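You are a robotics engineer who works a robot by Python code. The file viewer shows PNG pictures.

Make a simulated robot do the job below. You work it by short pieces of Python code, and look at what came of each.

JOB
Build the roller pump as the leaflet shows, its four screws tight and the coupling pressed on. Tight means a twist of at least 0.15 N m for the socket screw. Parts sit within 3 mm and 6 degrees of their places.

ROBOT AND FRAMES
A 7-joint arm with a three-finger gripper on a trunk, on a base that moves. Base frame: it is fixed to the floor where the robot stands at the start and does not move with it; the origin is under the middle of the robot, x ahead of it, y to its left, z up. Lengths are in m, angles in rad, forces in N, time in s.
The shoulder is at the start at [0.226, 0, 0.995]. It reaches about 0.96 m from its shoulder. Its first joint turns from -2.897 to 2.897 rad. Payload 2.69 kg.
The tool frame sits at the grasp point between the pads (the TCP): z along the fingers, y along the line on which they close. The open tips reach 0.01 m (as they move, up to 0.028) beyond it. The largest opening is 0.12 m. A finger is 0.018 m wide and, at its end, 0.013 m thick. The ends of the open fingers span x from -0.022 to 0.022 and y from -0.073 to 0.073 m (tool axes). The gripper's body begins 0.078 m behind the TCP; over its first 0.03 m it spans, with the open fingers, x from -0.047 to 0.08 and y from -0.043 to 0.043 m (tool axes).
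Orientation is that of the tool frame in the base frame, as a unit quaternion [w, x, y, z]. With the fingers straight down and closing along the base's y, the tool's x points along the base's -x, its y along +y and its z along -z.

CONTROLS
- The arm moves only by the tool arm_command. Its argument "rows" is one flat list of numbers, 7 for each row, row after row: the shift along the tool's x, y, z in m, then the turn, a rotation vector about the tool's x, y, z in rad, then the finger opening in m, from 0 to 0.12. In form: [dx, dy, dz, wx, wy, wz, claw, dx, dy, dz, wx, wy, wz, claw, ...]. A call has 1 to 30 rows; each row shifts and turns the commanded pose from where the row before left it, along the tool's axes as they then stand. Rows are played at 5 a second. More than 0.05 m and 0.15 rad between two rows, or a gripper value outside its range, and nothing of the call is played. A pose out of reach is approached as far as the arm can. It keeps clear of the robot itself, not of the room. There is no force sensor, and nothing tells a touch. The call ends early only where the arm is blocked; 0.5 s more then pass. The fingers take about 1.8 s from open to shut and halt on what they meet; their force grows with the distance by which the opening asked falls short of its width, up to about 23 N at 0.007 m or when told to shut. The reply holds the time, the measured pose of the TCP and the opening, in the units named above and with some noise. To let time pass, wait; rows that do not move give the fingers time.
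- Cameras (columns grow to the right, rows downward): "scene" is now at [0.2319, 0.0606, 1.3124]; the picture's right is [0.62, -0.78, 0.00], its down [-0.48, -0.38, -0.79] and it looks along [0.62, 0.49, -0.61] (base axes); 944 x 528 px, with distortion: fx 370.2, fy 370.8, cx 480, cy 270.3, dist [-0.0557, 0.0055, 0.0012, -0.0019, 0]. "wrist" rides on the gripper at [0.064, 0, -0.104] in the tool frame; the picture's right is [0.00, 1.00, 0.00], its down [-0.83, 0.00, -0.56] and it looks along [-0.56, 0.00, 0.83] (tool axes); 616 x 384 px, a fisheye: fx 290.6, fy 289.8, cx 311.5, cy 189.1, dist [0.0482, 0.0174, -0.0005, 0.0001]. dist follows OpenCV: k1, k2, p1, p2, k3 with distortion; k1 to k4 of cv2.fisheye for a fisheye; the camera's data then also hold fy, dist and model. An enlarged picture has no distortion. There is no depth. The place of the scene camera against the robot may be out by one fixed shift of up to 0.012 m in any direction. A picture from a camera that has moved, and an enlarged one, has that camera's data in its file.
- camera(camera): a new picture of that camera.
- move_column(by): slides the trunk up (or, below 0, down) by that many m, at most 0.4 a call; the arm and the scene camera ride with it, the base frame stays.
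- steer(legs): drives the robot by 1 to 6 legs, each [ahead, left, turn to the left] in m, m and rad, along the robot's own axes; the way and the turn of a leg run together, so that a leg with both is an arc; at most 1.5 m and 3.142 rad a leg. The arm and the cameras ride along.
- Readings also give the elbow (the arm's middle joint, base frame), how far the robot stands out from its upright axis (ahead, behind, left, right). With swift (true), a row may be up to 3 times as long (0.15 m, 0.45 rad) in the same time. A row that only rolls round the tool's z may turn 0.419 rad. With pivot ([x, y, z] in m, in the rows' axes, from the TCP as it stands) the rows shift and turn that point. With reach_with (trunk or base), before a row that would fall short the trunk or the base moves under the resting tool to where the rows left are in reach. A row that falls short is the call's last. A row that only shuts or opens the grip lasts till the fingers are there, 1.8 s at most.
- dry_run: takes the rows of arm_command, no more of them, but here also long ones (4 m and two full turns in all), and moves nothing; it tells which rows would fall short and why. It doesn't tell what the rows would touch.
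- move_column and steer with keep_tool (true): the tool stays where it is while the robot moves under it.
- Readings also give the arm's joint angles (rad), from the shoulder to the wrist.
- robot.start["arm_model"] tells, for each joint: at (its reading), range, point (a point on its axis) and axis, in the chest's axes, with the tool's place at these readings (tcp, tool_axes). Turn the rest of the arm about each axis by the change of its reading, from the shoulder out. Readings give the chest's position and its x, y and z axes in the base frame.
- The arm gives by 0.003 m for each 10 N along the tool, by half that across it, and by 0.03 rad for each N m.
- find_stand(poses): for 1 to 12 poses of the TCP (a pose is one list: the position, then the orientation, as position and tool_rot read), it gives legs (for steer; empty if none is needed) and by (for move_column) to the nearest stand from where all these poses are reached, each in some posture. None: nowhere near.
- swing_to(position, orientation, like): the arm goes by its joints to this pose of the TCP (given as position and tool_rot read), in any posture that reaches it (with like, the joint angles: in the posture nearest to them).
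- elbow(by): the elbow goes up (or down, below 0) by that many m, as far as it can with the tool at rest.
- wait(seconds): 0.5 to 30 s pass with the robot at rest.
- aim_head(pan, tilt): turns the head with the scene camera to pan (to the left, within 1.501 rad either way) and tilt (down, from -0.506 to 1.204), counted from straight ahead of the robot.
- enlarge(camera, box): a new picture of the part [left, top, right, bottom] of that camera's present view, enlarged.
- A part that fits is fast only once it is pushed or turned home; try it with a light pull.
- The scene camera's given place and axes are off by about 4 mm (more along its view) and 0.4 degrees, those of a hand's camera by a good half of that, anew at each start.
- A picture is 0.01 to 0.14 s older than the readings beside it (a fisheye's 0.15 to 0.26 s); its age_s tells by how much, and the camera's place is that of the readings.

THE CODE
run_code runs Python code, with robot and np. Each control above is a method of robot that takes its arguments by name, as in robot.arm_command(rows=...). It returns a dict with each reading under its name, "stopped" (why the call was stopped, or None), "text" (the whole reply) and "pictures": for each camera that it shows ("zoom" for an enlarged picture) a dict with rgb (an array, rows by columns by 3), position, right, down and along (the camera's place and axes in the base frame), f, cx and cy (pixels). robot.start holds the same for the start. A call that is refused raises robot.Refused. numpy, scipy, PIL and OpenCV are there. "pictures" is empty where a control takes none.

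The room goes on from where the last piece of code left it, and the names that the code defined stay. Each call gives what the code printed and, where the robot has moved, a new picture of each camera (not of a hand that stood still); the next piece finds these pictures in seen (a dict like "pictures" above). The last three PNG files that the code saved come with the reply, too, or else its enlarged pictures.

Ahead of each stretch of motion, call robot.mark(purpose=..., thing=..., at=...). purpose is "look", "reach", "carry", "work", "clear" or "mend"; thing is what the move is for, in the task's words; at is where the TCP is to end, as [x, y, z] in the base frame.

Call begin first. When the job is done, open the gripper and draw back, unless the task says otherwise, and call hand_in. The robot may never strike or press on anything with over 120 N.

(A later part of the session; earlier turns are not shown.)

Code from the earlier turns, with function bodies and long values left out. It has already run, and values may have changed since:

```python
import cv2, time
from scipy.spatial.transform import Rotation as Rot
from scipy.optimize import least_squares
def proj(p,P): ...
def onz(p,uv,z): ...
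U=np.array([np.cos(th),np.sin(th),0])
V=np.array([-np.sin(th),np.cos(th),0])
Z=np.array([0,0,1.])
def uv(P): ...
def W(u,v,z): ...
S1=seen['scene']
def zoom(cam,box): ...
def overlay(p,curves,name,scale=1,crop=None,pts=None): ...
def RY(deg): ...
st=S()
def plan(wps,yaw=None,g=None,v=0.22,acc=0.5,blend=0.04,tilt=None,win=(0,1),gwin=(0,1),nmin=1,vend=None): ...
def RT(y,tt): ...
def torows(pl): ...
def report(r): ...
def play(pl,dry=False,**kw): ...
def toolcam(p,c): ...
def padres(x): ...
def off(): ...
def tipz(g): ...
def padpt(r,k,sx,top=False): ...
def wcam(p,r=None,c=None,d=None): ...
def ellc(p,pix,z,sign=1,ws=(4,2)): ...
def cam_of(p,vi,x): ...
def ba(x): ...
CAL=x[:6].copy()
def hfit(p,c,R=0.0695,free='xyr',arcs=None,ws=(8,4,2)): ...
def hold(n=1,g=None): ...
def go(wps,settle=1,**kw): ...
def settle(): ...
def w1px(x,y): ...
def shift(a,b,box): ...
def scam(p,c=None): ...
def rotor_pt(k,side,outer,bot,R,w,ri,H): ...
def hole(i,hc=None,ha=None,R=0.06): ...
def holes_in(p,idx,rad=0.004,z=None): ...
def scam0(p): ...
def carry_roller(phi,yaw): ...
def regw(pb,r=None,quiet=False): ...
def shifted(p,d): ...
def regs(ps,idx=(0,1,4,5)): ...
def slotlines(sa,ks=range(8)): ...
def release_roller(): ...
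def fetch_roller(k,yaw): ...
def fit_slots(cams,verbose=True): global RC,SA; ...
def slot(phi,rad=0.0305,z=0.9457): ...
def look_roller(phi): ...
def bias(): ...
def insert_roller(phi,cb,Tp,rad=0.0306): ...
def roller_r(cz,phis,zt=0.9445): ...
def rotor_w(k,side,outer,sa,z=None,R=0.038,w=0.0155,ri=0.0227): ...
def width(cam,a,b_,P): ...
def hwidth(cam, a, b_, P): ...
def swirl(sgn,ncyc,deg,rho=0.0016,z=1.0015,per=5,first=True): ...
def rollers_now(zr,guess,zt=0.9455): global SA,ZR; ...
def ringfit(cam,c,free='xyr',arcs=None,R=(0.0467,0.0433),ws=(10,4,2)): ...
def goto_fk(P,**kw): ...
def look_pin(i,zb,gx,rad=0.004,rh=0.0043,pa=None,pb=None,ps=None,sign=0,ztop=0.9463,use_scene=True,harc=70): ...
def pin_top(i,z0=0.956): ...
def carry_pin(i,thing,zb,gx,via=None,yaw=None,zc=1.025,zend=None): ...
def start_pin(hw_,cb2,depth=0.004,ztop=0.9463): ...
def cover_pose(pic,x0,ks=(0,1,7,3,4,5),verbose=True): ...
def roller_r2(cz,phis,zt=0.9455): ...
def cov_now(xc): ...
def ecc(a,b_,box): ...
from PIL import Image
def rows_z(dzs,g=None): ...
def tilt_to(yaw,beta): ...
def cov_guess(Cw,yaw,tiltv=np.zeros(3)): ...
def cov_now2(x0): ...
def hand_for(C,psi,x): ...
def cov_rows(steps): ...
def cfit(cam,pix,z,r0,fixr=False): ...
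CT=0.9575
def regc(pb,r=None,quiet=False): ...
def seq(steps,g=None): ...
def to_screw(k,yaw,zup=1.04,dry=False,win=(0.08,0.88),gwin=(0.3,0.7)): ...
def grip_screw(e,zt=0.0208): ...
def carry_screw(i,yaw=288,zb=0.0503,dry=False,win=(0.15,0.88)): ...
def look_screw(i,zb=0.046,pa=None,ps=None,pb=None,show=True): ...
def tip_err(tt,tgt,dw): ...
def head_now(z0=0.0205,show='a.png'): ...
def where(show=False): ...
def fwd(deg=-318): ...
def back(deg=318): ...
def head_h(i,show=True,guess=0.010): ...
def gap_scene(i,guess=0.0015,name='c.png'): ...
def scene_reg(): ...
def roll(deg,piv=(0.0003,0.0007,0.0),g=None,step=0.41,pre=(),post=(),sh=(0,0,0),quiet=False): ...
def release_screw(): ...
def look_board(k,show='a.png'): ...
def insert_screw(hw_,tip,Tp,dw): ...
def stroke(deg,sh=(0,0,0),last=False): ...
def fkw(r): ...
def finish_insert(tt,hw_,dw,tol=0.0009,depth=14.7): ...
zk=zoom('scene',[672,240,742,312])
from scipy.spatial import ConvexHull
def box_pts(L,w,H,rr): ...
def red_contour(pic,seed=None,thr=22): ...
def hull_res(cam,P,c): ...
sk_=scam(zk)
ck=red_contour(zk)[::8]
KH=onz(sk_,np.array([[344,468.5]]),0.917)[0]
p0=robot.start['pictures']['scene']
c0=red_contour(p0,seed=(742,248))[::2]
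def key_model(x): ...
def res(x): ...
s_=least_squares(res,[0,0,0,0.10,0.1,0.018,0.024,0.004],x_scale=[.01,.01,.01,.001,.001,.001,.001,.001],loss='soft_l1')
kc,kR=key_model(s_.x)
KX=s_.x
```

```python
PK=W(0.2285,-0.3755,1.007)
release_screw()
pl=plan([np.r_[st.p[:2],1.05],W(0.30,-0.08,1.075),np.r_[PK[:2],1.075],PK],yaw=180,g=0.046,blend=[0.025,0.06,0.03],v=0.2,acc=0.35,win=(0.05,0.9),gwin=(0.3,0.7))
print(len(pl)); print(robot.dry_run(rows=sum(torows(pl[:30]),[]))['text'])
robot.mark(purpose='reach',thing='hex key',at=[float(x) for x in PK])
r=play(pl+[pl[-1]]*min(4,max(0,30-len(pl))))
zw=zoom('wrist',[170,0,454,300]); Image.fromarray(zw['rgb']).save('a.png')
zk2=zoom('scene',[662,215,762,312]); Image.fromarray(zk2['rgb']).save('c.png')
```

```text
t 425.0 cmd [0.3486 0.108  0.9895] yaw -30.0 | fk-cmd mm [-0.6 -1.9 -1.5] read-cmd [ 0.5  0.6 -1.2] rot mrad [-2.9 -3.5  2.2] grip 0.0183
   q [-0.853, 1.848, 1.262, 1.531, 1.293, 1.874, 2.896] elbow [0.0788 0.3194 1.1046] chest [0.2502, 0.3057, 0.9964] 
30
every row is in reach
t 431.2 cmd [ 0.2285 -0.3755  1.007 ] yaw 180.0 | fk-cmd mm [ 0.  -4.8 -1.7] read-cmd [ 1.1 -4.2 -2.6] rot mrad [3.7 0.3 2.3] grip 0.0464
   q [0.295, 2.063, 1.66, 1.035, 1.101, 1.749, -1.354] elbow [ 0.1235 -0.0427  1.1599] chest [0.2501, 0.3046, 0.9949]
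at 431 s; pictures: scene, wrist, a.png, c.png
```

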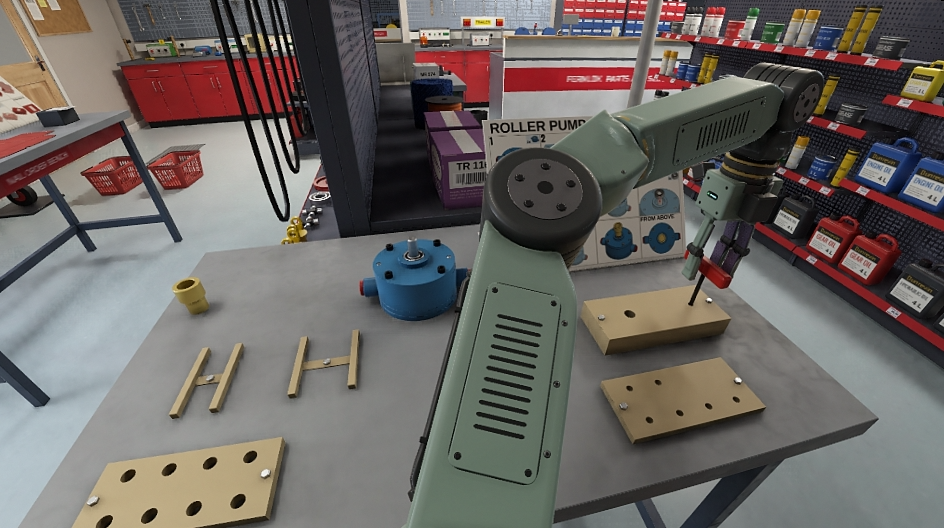

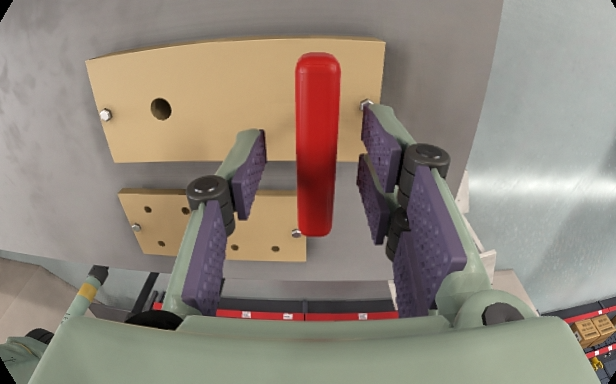

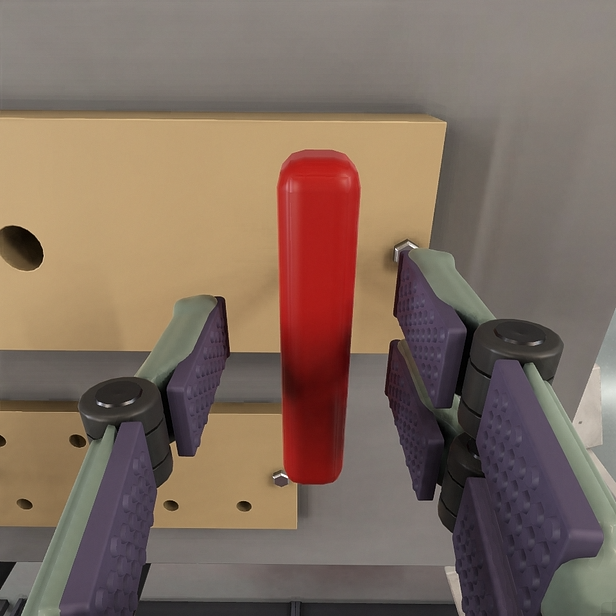

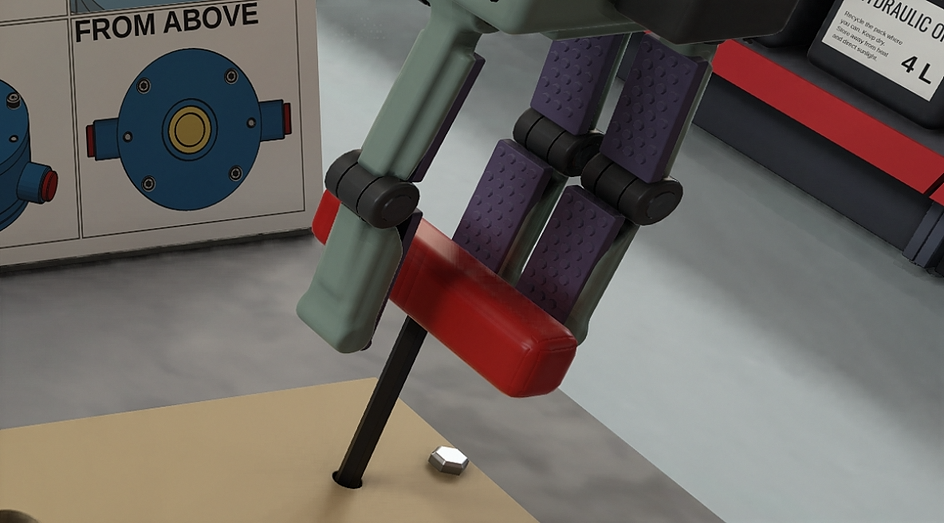

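```python
cw=wcam(zw); cwk=red_contour(zw,seed=(318,250))[::6]; Tp,TR=fkw(st.r)
def res(x):
    c,R=key_model(x); B=box_pts(x[4],x[5],x[6],x[7])@R.T
    sh_=proj(sk_,KH+R@[0,0,x[3]-x[6]/2-0.004])[0]
    a_,b_=proj(sk_,KH)[0],sh_; t_=(b_-a_)/np.linalg.norm(b_-a_); pt=np.array([439,257.])-a_
    return np.r_[hull_res(sk_,c+B,ck),hull_res(cw,c+x[8:11]+B,cwk),3*(pt[0]*t_[1]-pt[1]*t_[0]),x[0]/0.03,x[1]/0.03,x[8:11]/0.002]
s_=least_squares(res,np.r_[KX,0,0,0],x_scale=[.01,.01,.01]+[.001]*8,loss='soft_l1'); print(s_.x,np.median(np.abs(s_.fun))); KX2=s_.x
kc,kR=key_model(KX2); kc=kc+KX2[8:11]; print('handle',uv(kc),'in tool',TR.T@(kc-Tp),'axis in tool',TR.T@kR[:,2],'long',TR.T@kR[:,0]); KHw=KH+KX2[8:11]; print('hole FK frame',uv(KHw),'in tool',TR.T@(KHw-Tp))
overlay(cw,[kc+box_pts(*KX2[4:8])@kR.T],'a.png',1.5)
```

```text
[-0.0026  0.0023 -0.0032  0.0754  0.0893  0.0182  0.0221  0.0063  0.0046 -0.0025 -0.0024] 0.2856589845312385
handle [ 0.2311 -0.3816  0.9901] in tool [0.0026 0.0014 0.0152] axis in tool [ 0.002  -0.0063 -1.    ] long [1.     0.0055 0.002 ]
hole FK frame [ 0.2309 -0.3818  0.9146] in tool [0.0024 0.0019 0.0907]
at 431 s; pictures: a.png
```

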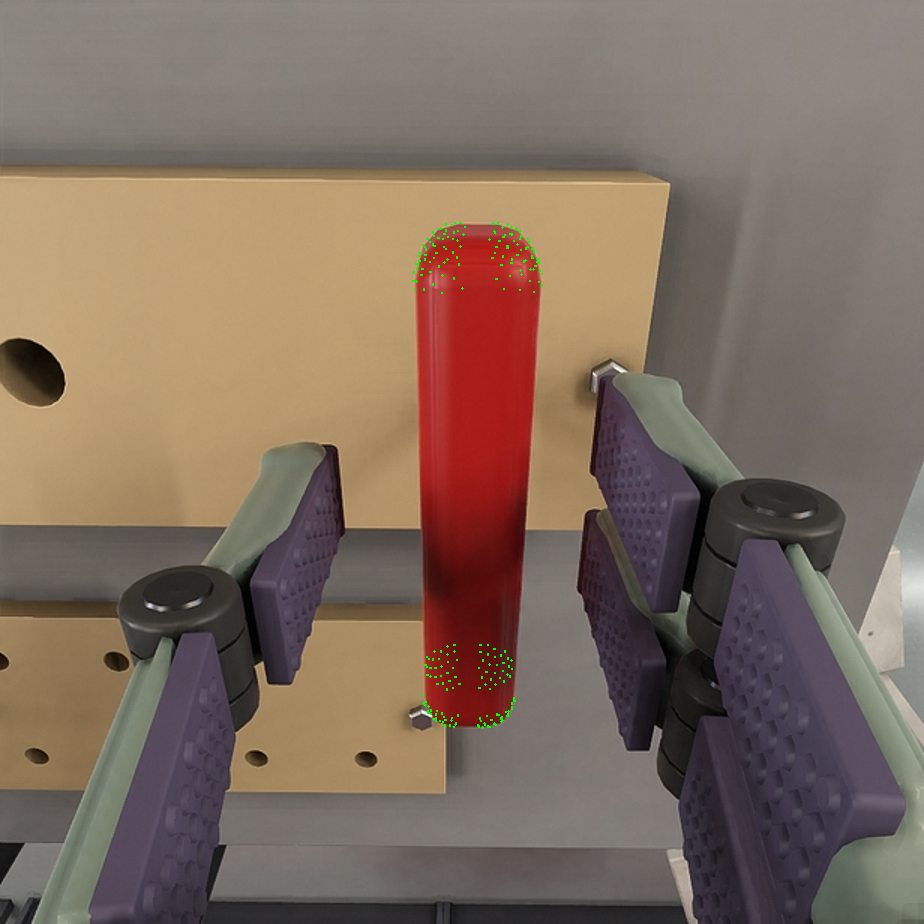

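```python
X=st.p+RY(st.yaw)@np.array([0.0024,0.0015,0.003])
r=play([(X,st.yaw,st.tilt,0.034),(X,st.yaw,st.tilt,0.022),(X,st.yaw,st.tilt,0.009),(X,st.yaw,st.tilt,0.009)])
assert 0.014<r['grip_width']<0.021
KEYHOME=(st.p.copy(),fkw(st.r)[0].copy(),dict(st.r))
zk3=zoom('scene',[662,215,762,312]); zw3=zoom('wrist',[170,0,454,300]); rk3=st.r
robot.mark(purpose='carry',thing='hex key',at=[float(x) for x in st.p+Z*0.06])
r=go([st.p+Z*0.06],v=0.12,acc=0.3,settle=2)
zk4=zoom('scene',[662,180,772,312]); zw4=zoom('wrist',[170,0,454,300]); rk4=st.r
Image.fromarray(zk3['rgb']).save('a.png'); Image.fromarray(zk4['rgb']).save('b.png'); Image.fromarray(zw4['rgb']).save('c.png')
```

```text
t 432.5 cmd [ 0.2309 -0.377   1.004 ] yaw 180.0 | fk-cmd mm [-0.5 -4.1 -1.4] read-cmd [-0.8 -1.1 -2.3] rot mrad [ 2.7 -0.3  1. ] grip 0.0178
   q [0.297, 2.058, 1.663, 1.031, 1.105, 1.745, -1.349] elbow [ 0.1215 -0.0455  1.1592] chest [0.2501, 0.3047, 0.9949] 
t 434.0 cmd [ 0.2309 -0.377   1.064 ] yaw 180.0 | fk-cmd mm [-0.3 -3.5 -2.1] read-cmd [ 1.2 -2.8 -2.6] rot mrad [ 6.6 -0.1  0.1] grip 0.0178
   q [0.38, 2.114, 1.658, 0.846, 1.1, 1.868, -1.274] elbow [ 0.1012 -0.0659  1.1778] chest [0.2501, 0.3046, 0.9949]
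at 434 s; pictures: scene, wrist, a.png, b.png, c.png
```

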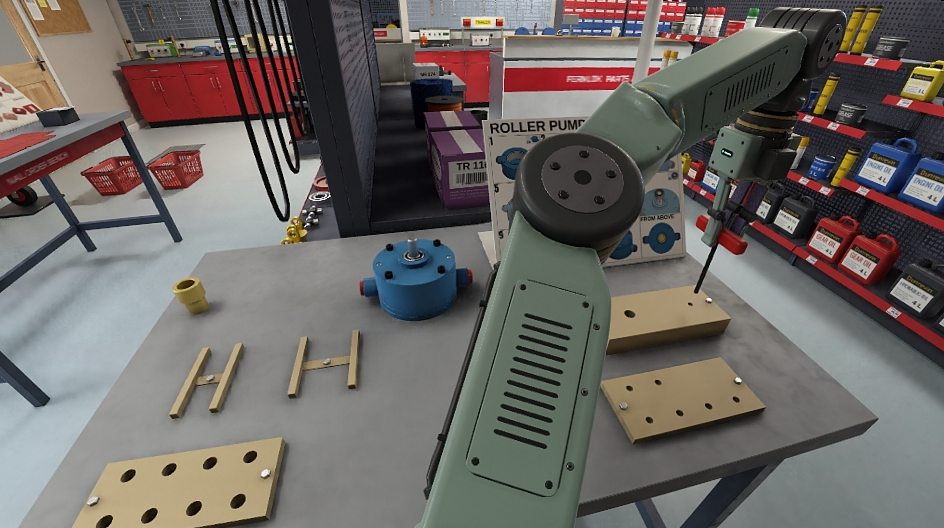

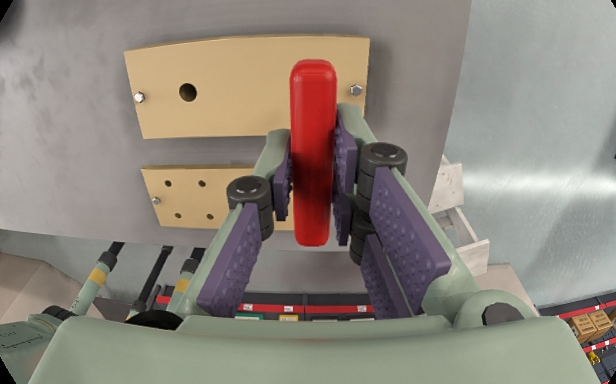

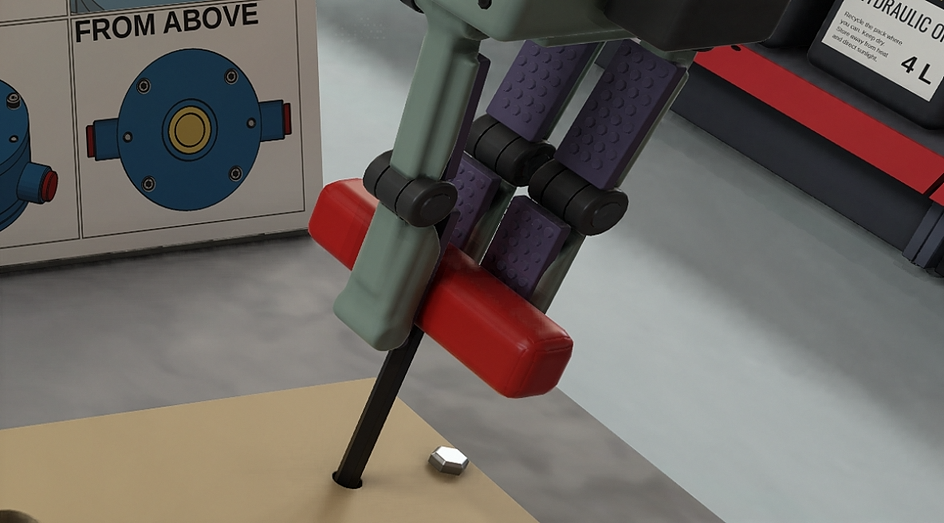

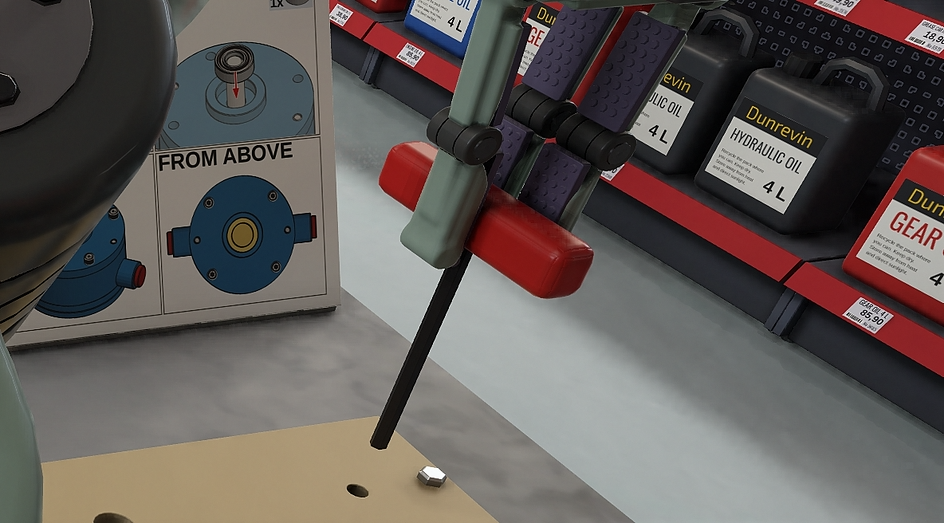

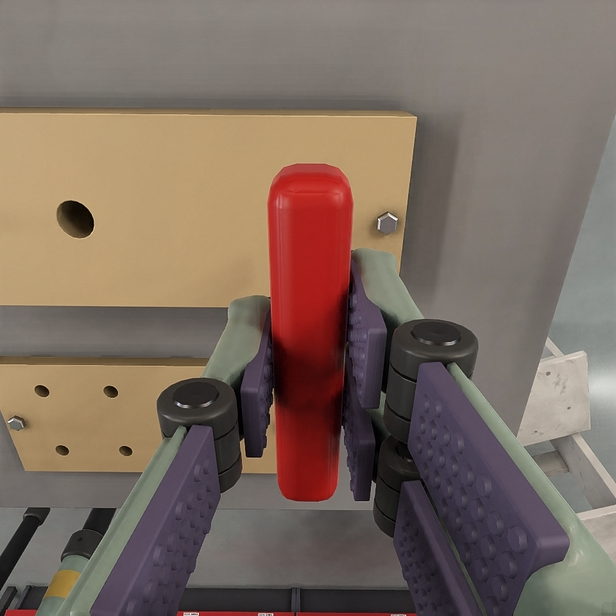

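```python
zt=zoom('scene',[682,268,716,310]); Image.fromarray((255*(zt['rgb']/255.)**0.45).astype(np.uint8)).resize((1416,785)).save('a.png')
HD=(0.0895,0.0181,0.022,0.006); HB=box_pts(*HD)
def handle_in_tool(pic,x0=None,seed=(310,230)):
    tc=toolcam(pic,CAL); c=red_contour(pic,seed=seed)[::4]
    def res(x):
        R=Rot.from_rotvec([0,x[3],x[4]]).as_matrix(); return hull_res(tc,x[:3]+HB@R.T,c)
    s_=least_squares(res,[0,0,0.012,0,0] if x0 is None else x0,x_scale=[.001]*3+[.01]*2,loss='cauchy',f_scale=0.7)
    print('handle in tool mm',np.round(s_.x[:3]*1e3,2),'pitch,yaw deg',np.round(np.degrees(s_.x[3:]),2),'med %.2f'%np.median(np.abs(s_.fun))); return s_.x
xh3=handle_in_tool(zw3); xh=handle_in_tool(zw4)
s4=scam(zk4); Tp,TR=fkw(rk4); c4=red_contour(zk4,seed=(530,250))[::4]; c4b=red_contour(zk4,seed=(400,175))[::4]; c4=np.r_[c4,c4b]
Rh=TR@Rot.from_rotvec([0,xh[3],xh[4]]).as_matrix(); ch=Tp+TR@xh[:3]
def res(d): return hull_res(s4,ch+d[0]*s4['right']+d[1]*s4['down']+HB@Rh.T,c4)
s_=least_squares(res,[-0.003,-0.003],x_scale=1e-3,loss='cauchy',f_scale=1.0); print(s_.x,np.mean(np.abs(s_.fun)<1))
s4r=shifted(s4,-(s_.x[0]*s4['right']+s_.x[1]*s4['down']))
overlay(s4r,[ch+HB@Rh.T,np.array([Tp+TR@[0,0,z] for z in np.arange(0.03,0.125,0.002)])],'b.png',2,(330,120,630,510))
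for z in (0.115,0.117,0.119): print(z,proj(s4r,Tp+TR@[0,0,z]))
```

```text
handle in tool mm [ 0.41 -0.36  9.49] pitch,yaw deg [1.56 0.21] med 0.41
handle in tool mm [ 0.33 -0.4  10.  ] pitch,yaw deg [1.04 0.2 ] med 0.49
[-0.0002  0.0005] 0.4274193548387097
0.115 [[379.9013 434.0654]]
0.117 [[378.196  437.8058]]
0.119 [[376.4975 441.5315]]
at 434 s; pictures: a.png, b.png
```

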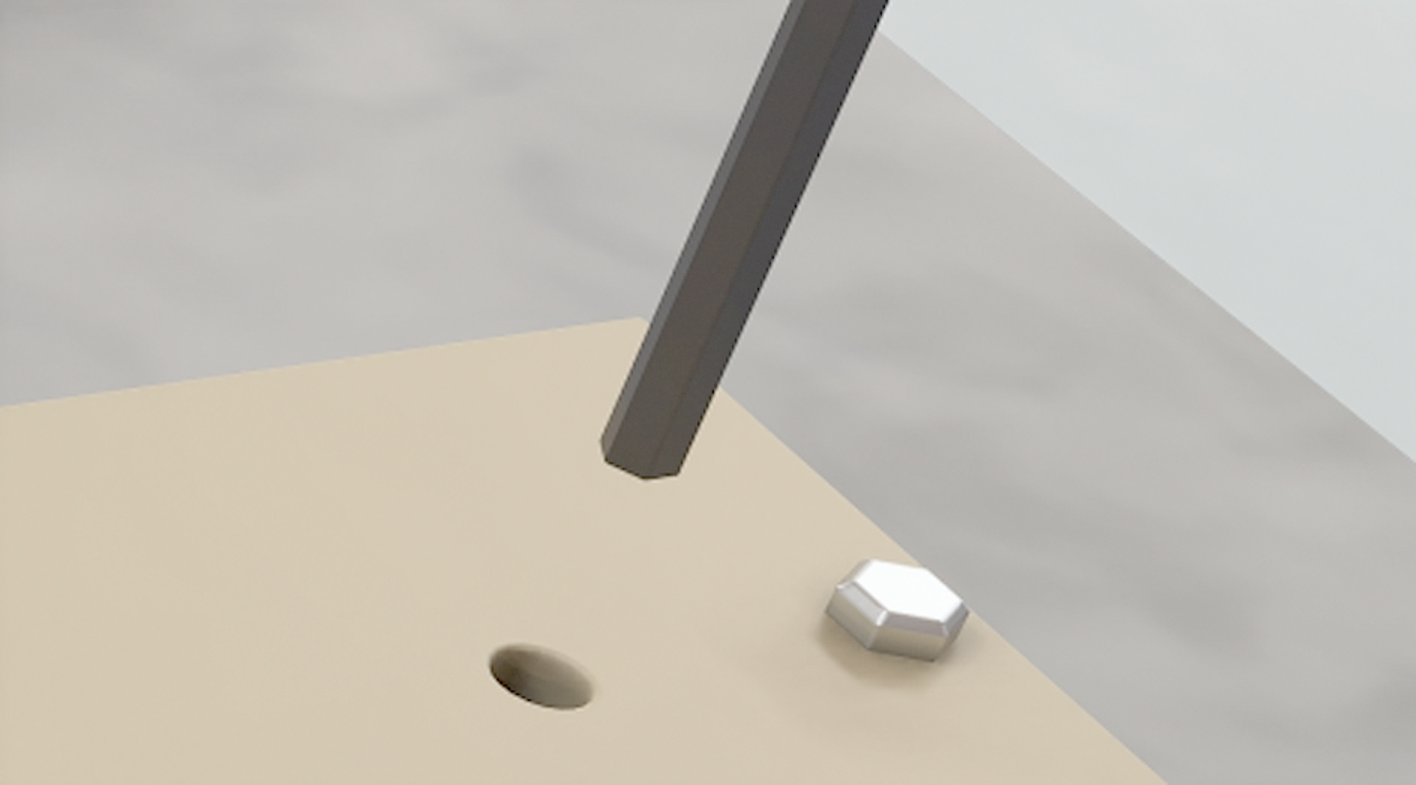

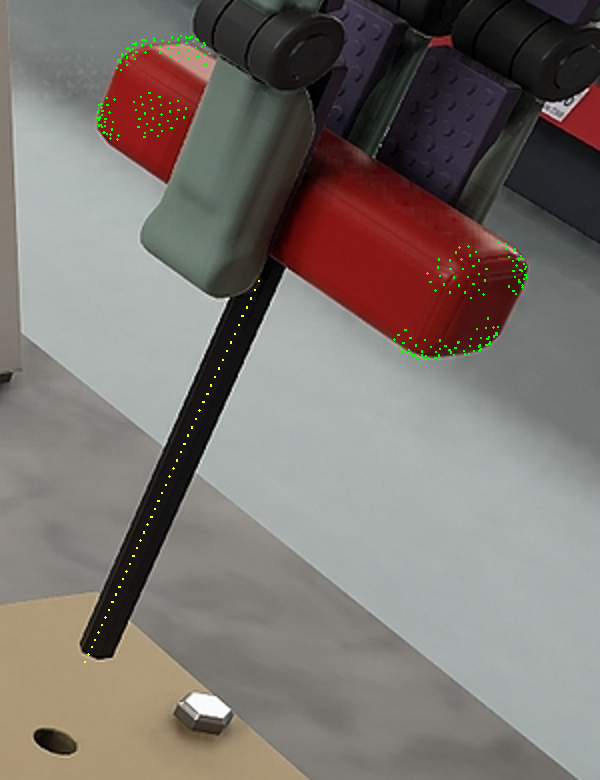

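```python
dreg=-(s_.x[0]*s4['right']+s_.x[1]*s4['down']); stp=shifted(scam(zt),dreg)
pix=(np.array([(600,440),(605,460),(646,479),(680,474)],float)+0.5)/1.5-0.5
def hexv(c,r,a0,ks): a=np.radians(a0+60*np.array(ks)); return c+r*(np.cos(a)[:,None]*U+np.sin(a)[:,None]*V)
lat=np.cross(stp['along'],Z); lat/=np.linalg.norm(lat)
def res(x): return (proj(stp,hexv(Tp+TR@[0,0,x[0]]+lat*x[1],x[2],x[3],[0,1,2,3]))-pix).ravel()
s2=least_squares(res,[0.119,0.001,0.0033,50],x_scale=[.001,.001,.001,5]); print(s2.x,np.round(s2.fun,1),'lat dir in tool',TR.T@lat)
TIPV=[(TR.T@lat,s2.x[1])]
ims=[]
for i in (0,3,5,2):
    h_=np.r_[hole(i)[:2],CT+0.0084]; c=proj(scam(S1),h_)[0]; p_=zoom('scene',[c[0]-12,c[1]-7,c[0]+12,c[1]+7]); globals()['SK%d'%i]=p_
    q=proj(scam(p_),h_)[0].astype(int); im=(255*np.clip(p_['rgb']/110.,0,1)**0.7).astype(np.uint8)[q[1]-60:q[1]+60,q[0]-80:q[0]+80]; ims.append(cv2.resize(im,None,fx=4,fy=4,interpolation=cv2.INTER_CUBIC)); print(i,q,p_['f'])
Image.fromarray(np.vstack([np.hstack(ims[:2]),np.hstack(ims[2:])])).save('a.png')
```

```text
[ 0.1208  0.0013  0.0034 30.4865] [-0.  -1.3  0.6  0.8 -0.2  0.3 -0.4  0.2] lat dir in tool [-0.2076  0.9782 -0.0065]
0 [478 271] 5043.6
3 [478 268] 5043.6
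5 [477 263] 5043.6
2 [472 262] 5043.6
at 434 s; pictures: a.png
```

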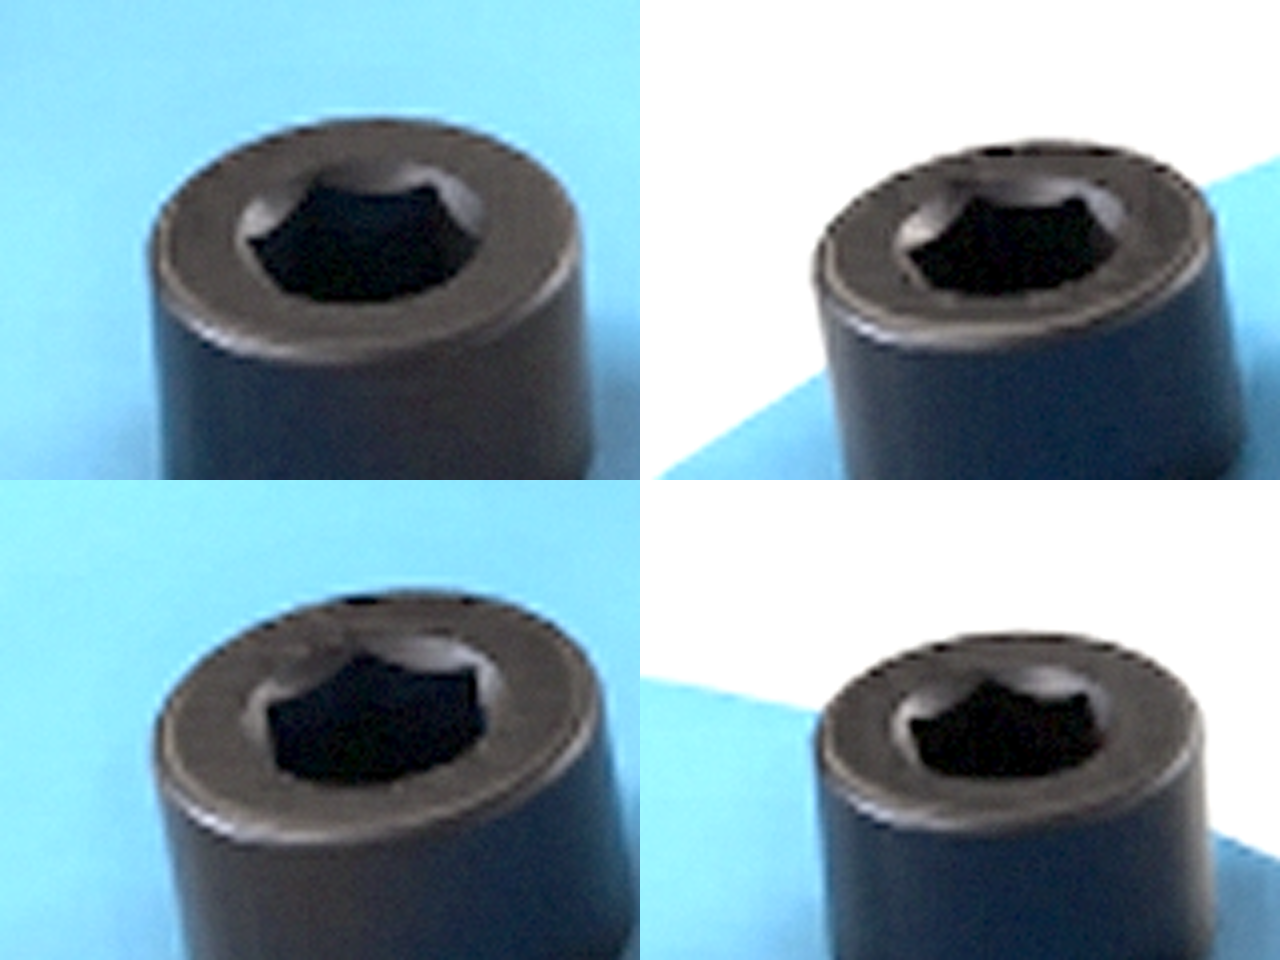

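```python
Tp,TR=fkw(rk4); P0=Tp+TR@[0,0,s2.x[0]]+lat*s2.x[1]; d_=P0-stp['position']; d_/=np.linalg.norm(d_); RAYS=[(TR.T@(P0-Tp),TR.T@d_)]; print(RAYS)
VX={0:((0,0),(478,271),[(247,240),(316,185),(436,184),(481,240)]),3:((640,0),(478,268),[(905,258),(967,205),(1082,197),(1117,240)]),5:((0,480),(477,263),[(266,700),(362,653),(476,670)]),2:((640,480),(472,262),[(910,718),(987,682),(1087,694)])}
HEX={}
for i,(o,q,vs) in VX.items():
    cam=scam(globals()['SK%d'%i]); pix=(np.array(vs,float)-o+0.5)/4-0.5+np.array(q)-[80,60]
    h_=np.r_[hole(i)[:2],CT+0.008]
    def res(x): return np.r_[(proj(cam,hexv(h_+x[0]*U+x[1]*V,x[2],x[3],-np.arange(len(vs))))-pix).ravel(),(x[2]-0.0036)/0.0002]
    s3=least_squares(res,[0,0,0.0036,70],x_scale=[.001,.001,.001,5]); HEX[i]=s3.x[3]%60
    print(i,np.round(s3.x,4),np.round(s3.fun,1),'hand yaw mod 60:',round((HEX[i]-30.5)%60,1))
```

```text
[(array([-0.0003,  0.0012,  0.1208]), array([0.5476, 0.6425, 0.536 ]))]
0 [ 0.0004 -0.0012  0.0035 77.4947] [ 0.1  0.1  0.1 -0.6 -0.6 -0.1  0.4  0.6 -0.4] hand yaw mod 60: 47.0
3 [-0.0001 -0.0016  0.0035 84.1016] [-0.1 -0.8  0.3 -0.4 -1.4  0.2  1.3  0.9 -0.6] hand yaw mod 60: 53.6
5 [ 0.0005 -0.0014  0.0035 64.2427] [-0.4  0.5  0.7 -0.3 -0.3 -0.3 -0.5] hand yaw mod 60: 33.7
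2 [-0.0001 -0.0014  0.0035 64.5846] [-0.3  0.4  0.3 -0.3  0.  -0.1 -0.6] hand yaw mod 60: 34.1
at 434 s; pictures: none, as the robot has not moved
```

```python
HT=CT+0.0084
tk=np.array([-0.0008,0.0006,0.1203])
BIAS={0:U*-0.0002+V*-0.0030,3:U*-0.0003+V*-0.0032,5:U*0.0005+V*-0.0036,2:U*0.0005+V*-0.0028}
def key_hover(i,yaw,h=0.004): return np.r_[hole(i)[:2],HT+h]-RY(yaw)@tk-BIAS[i]+Z*0.001
hov=key_hover(0,287)
pl=plan([W(0.25,-0.31,1.105),np.r_[hov[:2],1.112],hov],yaw=287,blend=[0.04,0.016],v=0.2,acc=0.35,win=(0.05,0.88))
print(len(pl)); play(pl,dry=True)
robot.mark(purpose='carry',thing='hex key',at=[float(x) for x in hov])
r=play(pl+[pl[-1]]*4); print([l for l in r['text'].split('\n') if 'allow' in l])
def key_pics(i):
    h_=np.r_[hole(i)[:2],HT]; c=proj(scam(S1),h_)[0]; p_=zoom('scene',[c[0]-12,c[1]-9,c[0]+12,c[1]+5]); q=proj(scam(p_),h_)[0].astype(int)
    im=(255*np.clip(p_['rgb']/130.,0,1)**0.6).astype(np.uint8)[q[1]-130:q[1]+90,q[0]-110:q[0]+110]; Image.fromarray(cv2.resize(im,None,fx=4,fy=4,interpolation=cv2.INTER_CUBIC)).save('a.png')
    return p_,q-[110,130]
kp,ko=key_pics(0)
pb=zoom('wrist',[150,0,480,270]); Image.fromarray(pb['rgb']).save('b.png')
```

```text
16
every row is in reach
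t 438.1 cmd [0.346  0.0246 1.0912] yaw 287.0 | fk-cmd mm [-1.7 -3.2 -2.1] read-cmd [-1.4 -2.2 -3.1] rot mrad [ 6.  -4.2  0. ] grip 0.0178
   q [-0.661, 2.147, 1.37, 1.302, 1.049, 1.883, -2.653] elbow [0.0854 0.2384 1.1946] chest [0.2501, 0.3047, 0.9951] 
["joints allow a turn about the tool's z of: [5.585, -0.349]"]
at 438 s; pictures: scene, wrist, a.png, b.png
```

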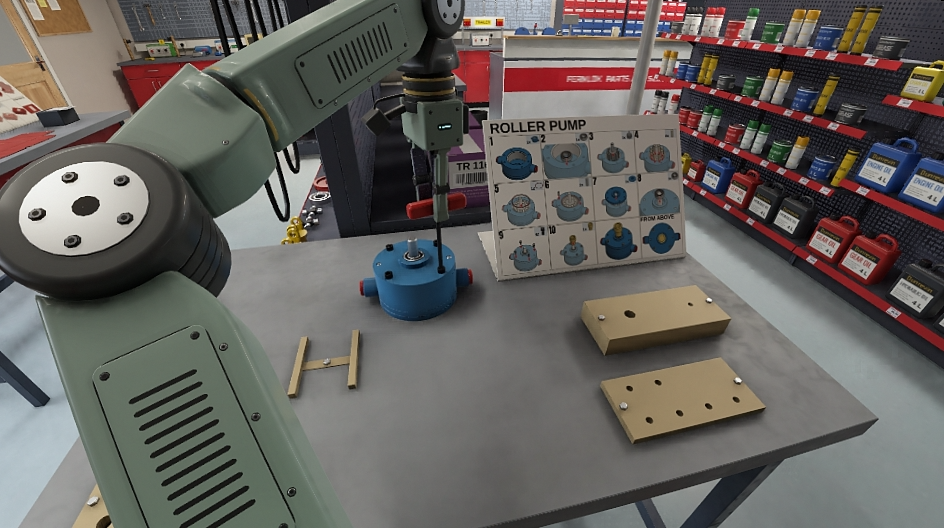

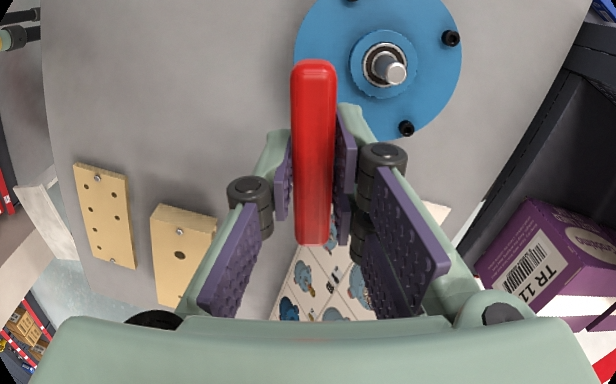

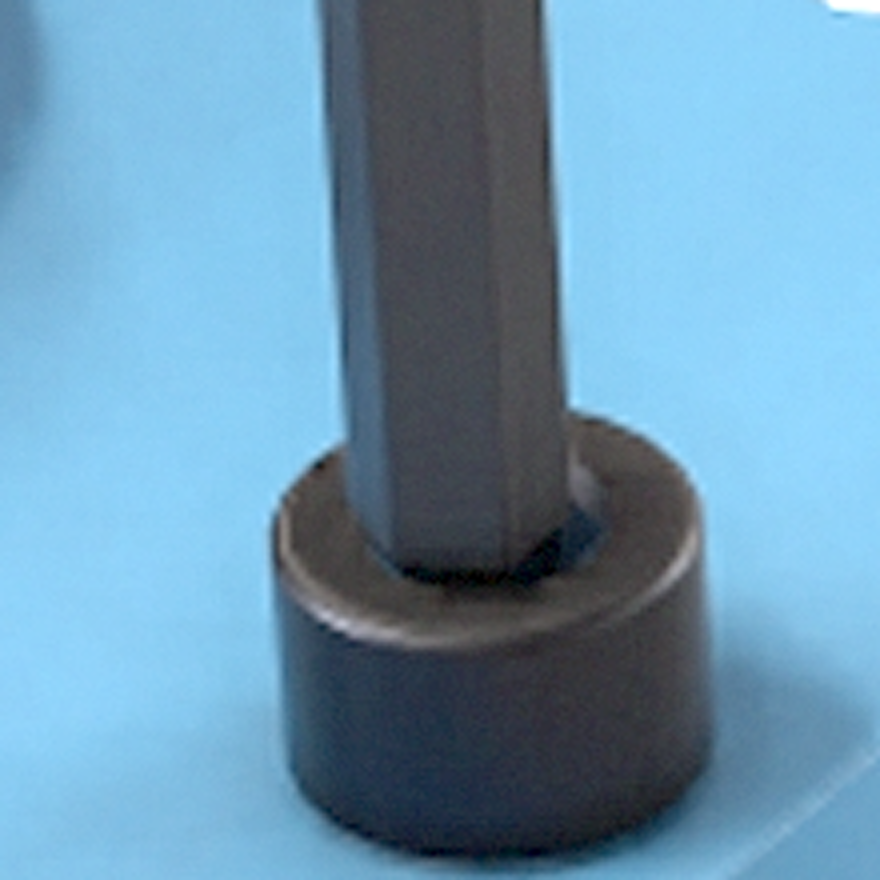

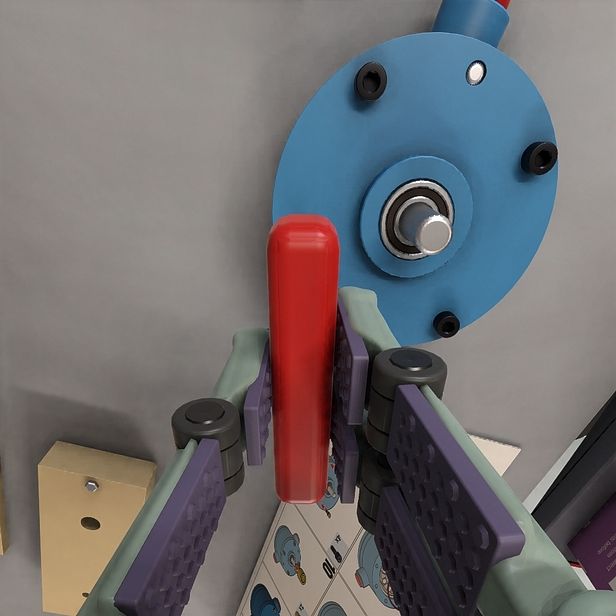

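```python
def key_meas(i,kp,ko,vs,headc,pb=None):
    """vs: tip corners left to right, headc: centre of the head's top, both in the 4x crop"""
    f=lambda a:(np.array(a,float)+0.5)/4-0.5+ko
    cam=scam(kp); h_=np.r_[hole(i)[:2],HT]; hs_=onz(cam,f([headc]),HT)[0]; cam=shifted(cam,h_-hs_)
    dw=regc(pb or zoom('wrist',[150,0,480,270]),quiet=True); Tp,TR=fkw(st.r); Tp=Tp+dw
    pix=f(vs); zt=(Tp+TR@tk)[2]
    def res(x): return (proj(cam,hexv(np.r_[h_[:2],zt]+x[0]*U+x[1]*V,0.0034,x[2],np.arange(len(vs))))-pix).ravel()
    s3=least_squares(res,[0,0,80],x_scale=[.001,.001,5]); P=np.r_[h_[:2],zt]+s3.x[0]*U+s3.x[1]*V
    d_=P-cam['position']; d_/=np.linalg.norm(d_)
    print('dw',np.round(1e3*np.array([dw@U,dw@V,dw[2]]),2),'tip by scene at model height: du,dv mm',np.round(s3.x[:2]*1e3,2),'height %.2f'%(1e3*(zt-HT)),'hex err %.1f'%((s3.x[2]-HEX[i]+30)%60-30),'res',np.round(np.abs(s3.fun).max(),1))
    print('   tip by model: du,dv',np.round(1e3*(uv(Tp+TR@tk)-uv(h_)),2))
    return (TR.T@(P-Tp),TR.T@d_),dw
ray,dw=key_meas(0,kp,ko,[(348,503),(393,565),(504,568),(571,510)],(489,525),pb)
RAYS.append(ray); print(RAYS)
def closest(rays):
    M=sum(np.eye(3)-np.outer(d,d) for p,d in rays); b=sum((np.eye(3)-np.outer(d,d))@p for p,d in rays); x=np.linalg.solve(M,b)
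    return x,[np.linalg.norm((np.eye(3)-np.outer(d,d))@(x-p)) for p,d in rays]
print(closest(RAYS)); xh=handle_in_tool(zoom('wrist',[170,0,454,300]))
```

```text
dw [ 0.72 -1.25  0.52] tip by scene at model height: du,dv mm [-3.83  1.13] height 3.41 hex err -1.7 res 1.0
   tip by model: du,dv [-0.3  -0.71  3.41]
[(array([-0.0003,  0.0012,  0.1208]), array([0.5476, 0.6425, 0.536 ])), (array([ 0.002 , -0.0022,  0.1203]), array([-0.304 ,  0.7587,  0.5762]))]
(array([0.0006, 0.0018, 0.1223]), [np.float64(0.0008317132800969904), np.float64(0.0008317132800969685)])
handle in tool mm [-0.17 -0.31 11.52] pitch,yaw deg [-0.79  0.09] med 0.41
at 438 s; pictures: 684_zoom.png
```

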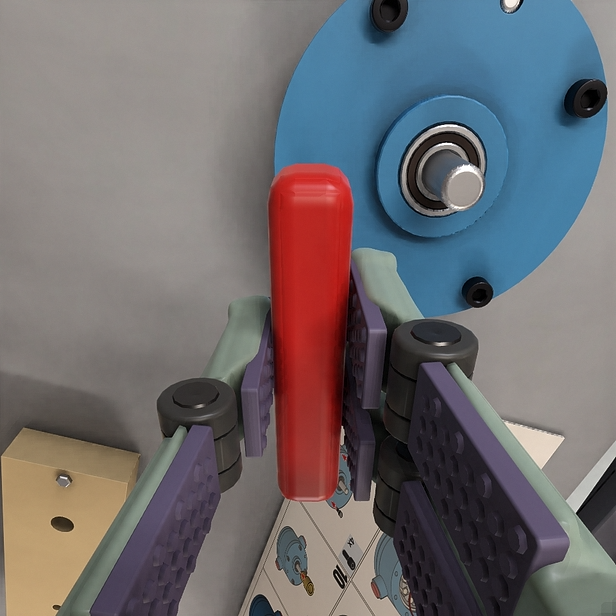

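```python
tk=np.array([0.0006,0.0012,0.1228])
robot.mark(purpose='work',thing='screw',at=[float(x) for x in st.p-Z*0.005])
r=play(seq([(0.3,-1.0,0),(0,0,0),(0,0,-1),(0,0,-1),(0,0,0),(0,0,0)])); print('pitch',r['chest axes'][0][2])
kp,ko=key_pics(0)
dw=regc(zoom('wrist',[150,0,480,270]),quiet=True); Tp,TR=fkw(st.r); print('tip by model',np.round(1e3*(uv(Tp+dw+TR@tk)-uv(np.r_[hole(0)[:2],HT])),2))
```

```text
t 439.5 cmd [0.3463 0.0236 1.0892] yaw 287.0 | fk-cmd mm [-0.3 -1.6 -1.8] read-cmd [ 0.6 -0.9 -2.1] rot mrad [ 5.6 -4.3  1.4] grip 0.0178
   q [-0.66, 2.145, 1.374, 1.3, 1.051, 1.88, -2.651] elbow [0.0866 0.2384 1.1959] chest [0.2501, 0.3047, 0.9951] 
pitch -0.0001
tip by model [1.03 0.34 0.15]
at 440 s; pictures: scene, wrist, a.png
```

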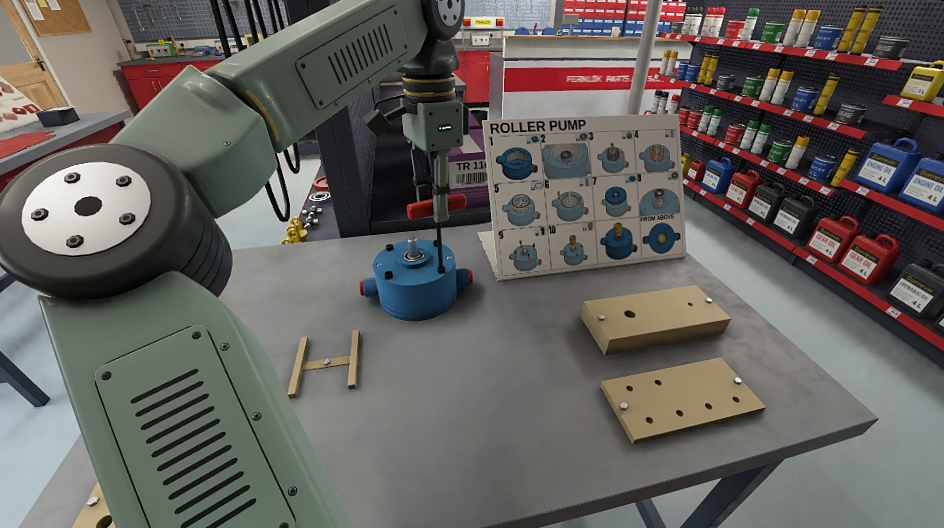

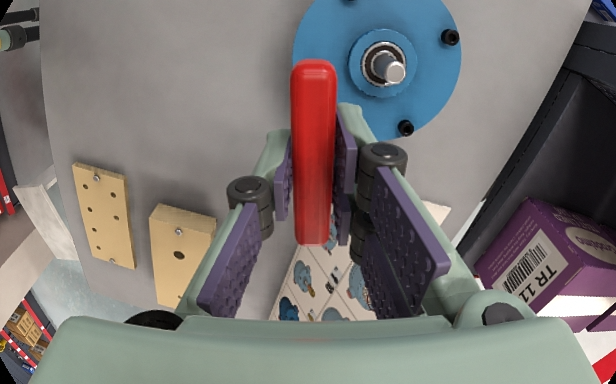

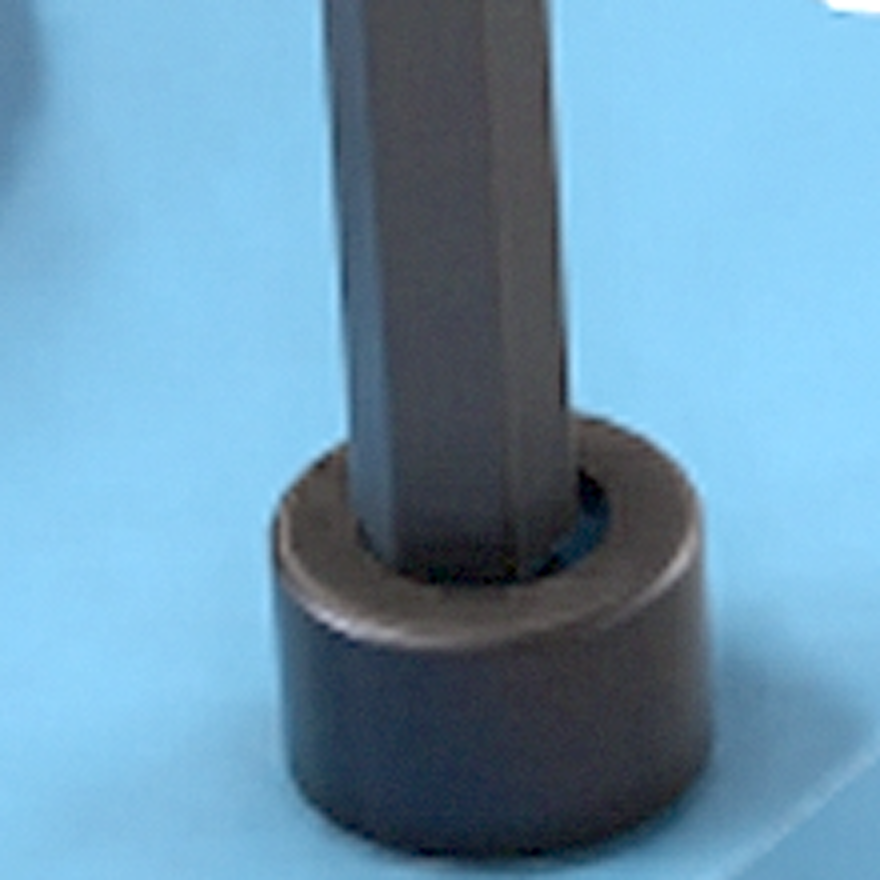

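```python
r=play(seq([(-0.6,-0.7,0),(0,0,-1),(0,0,-1.2),(0,0,-1.3),(0,0,0),(0,0,0)])); print('pitch',r['chest axes'][0][2])
kp,ko=key_pics(0)
dw=regc(zoom('wrist',[150,0,480,270]),quiet=True); Tp,TR=fkw(st.r); print('tip by model',np.round(1e3*(uv(Tp+dw+TR@tk)-uv(np.r_[hole(0)[:2],HT])),2))
```

```text
t 440.8 cmd [0.3457 0.0229 1.0857] yaw 287.0 | fk-cmd mm [-0.9 -3.3 -1.3] read-cmd [-0.  -2.3 -0.8] rot mrad [ 7.5 -6.   0.1] grip 0.0178
   q [-0.661, 2.143, 1.374, 1.314, 1.052, 1.873, -2.66] elbow [0.0875 0.2391 1.1975] chest [0.2501, 0.3048, 0.9951] 
pitch -0.0001
tip by model [ 0.32 -0.04 -3.35]
at 441 s; pictures: scene, wrist, a.png
```

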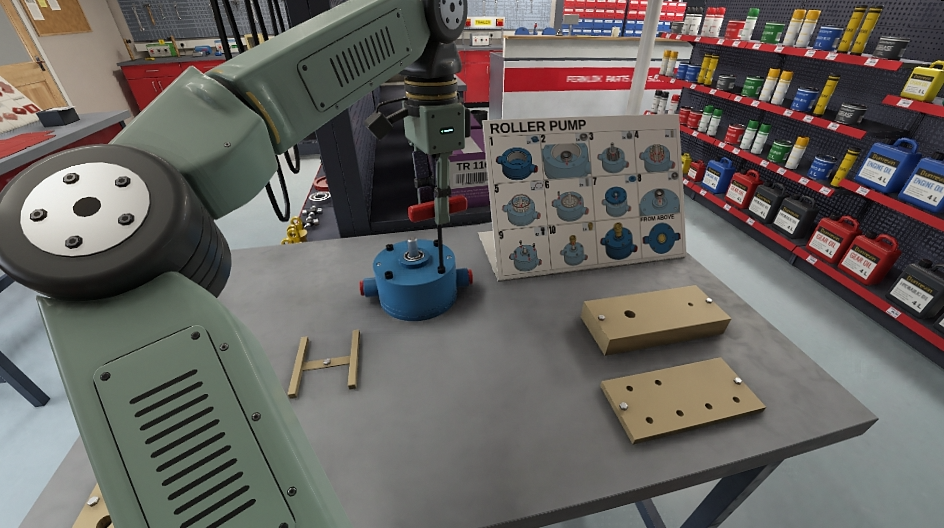

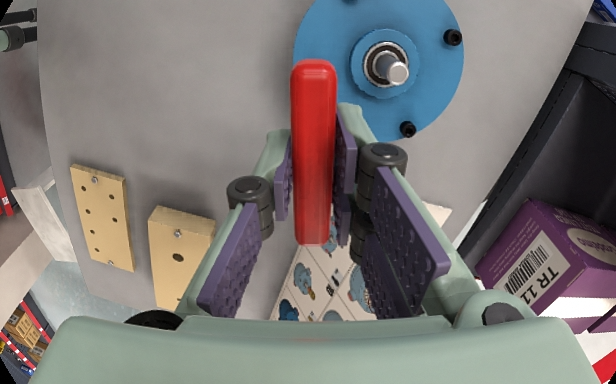

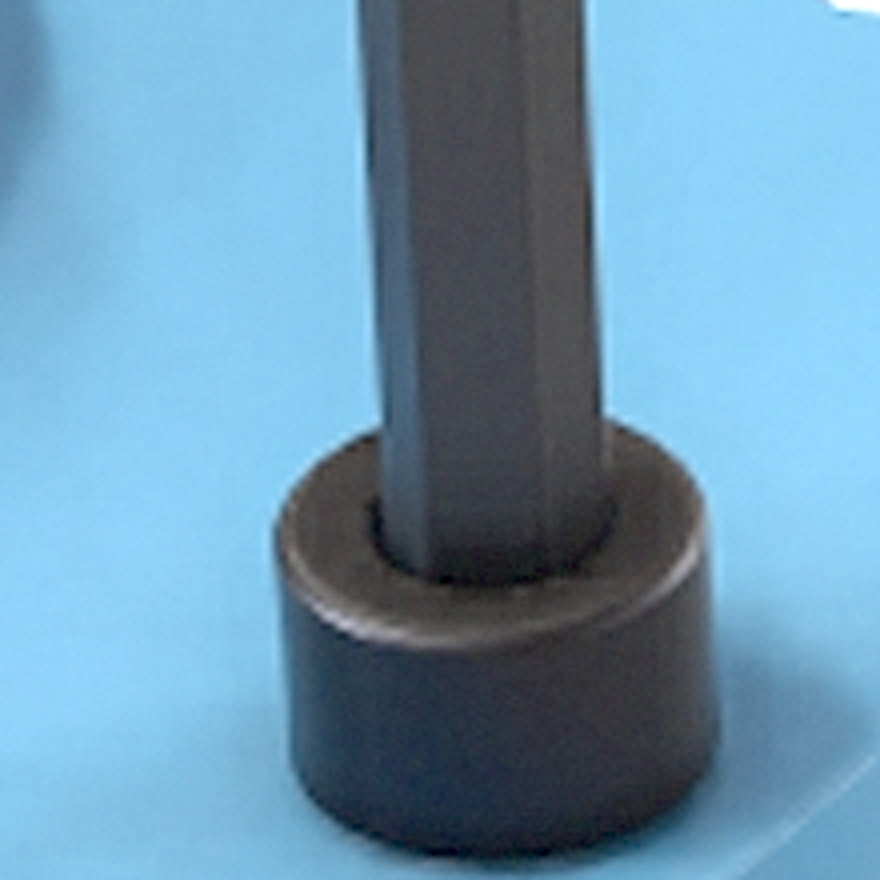

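```python
def hyaw(show=None):
    pic=zoom('wrist',[170,0,454,300]); c=red_contour(pic,seed=(310,300))[::4]; tc=toolcam(pic,CAL)
    def res(x):
        R=Rot.from_rotvec([0,0,x[3]]).as_matrix(); return hull_res(tc,x[:3]+HB@R.T,c)
    s_=least_squares(res,[0,0,0.0112,0],x_scale=[.001]*3+[.01],loss='cauchy',f_scale=1.5)
    print('handle mm',np.round(s_.x[:3]*1e3,2),'yaw in tool %.1f'%np.degrees(s_.x[3]),'med %.2f'%np.median(np.abs(s_.fun)),'width',st.r['grip_width'])
    if show: Image.fromarray(pic['rgb']).save(show)
    return np.degrees(s_.x[3])
hyaw()
r=roll(-120,piv=(0.0006,0.0012,0),g=0.009,step=0.3,pre=(0.009,0.009),sh=-Z*0.002,post=(0.009,))
hyaw('b.png'); kp,ko=key_pics(0)
```

```text
handle mm [-0.17 -0.28 11.25] yaw in tool 0.1 med 0.43 width 0.0178
t 443.2 cmd [0.3464 0.0251 1.0837] yaw 167.0 | fk-cmd mm [-1.3 -2.6 -0.8] read-cmd [ 0.6 -3.4 -1.3] rot mrad [-2.2 -4.7  4.4] grip 0.0178
   q [-0.616, 1.981, 1.182, 1.314, 1.236, 2.019, -0.637] elbow [0.1132 0.2426 1.1477] chest [0.2502, 0.3047, 0.994] 
   pitch 0.0001 ["joints allow a turn about the tool's z of: [3.491, -2.443]"]
handle mm [-0.38 -0.34 11.71] yaw in tool 0.2 med 0.72 width 0.0178
at 443 s; pictures: scene, wrist, b.png, a.png
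```

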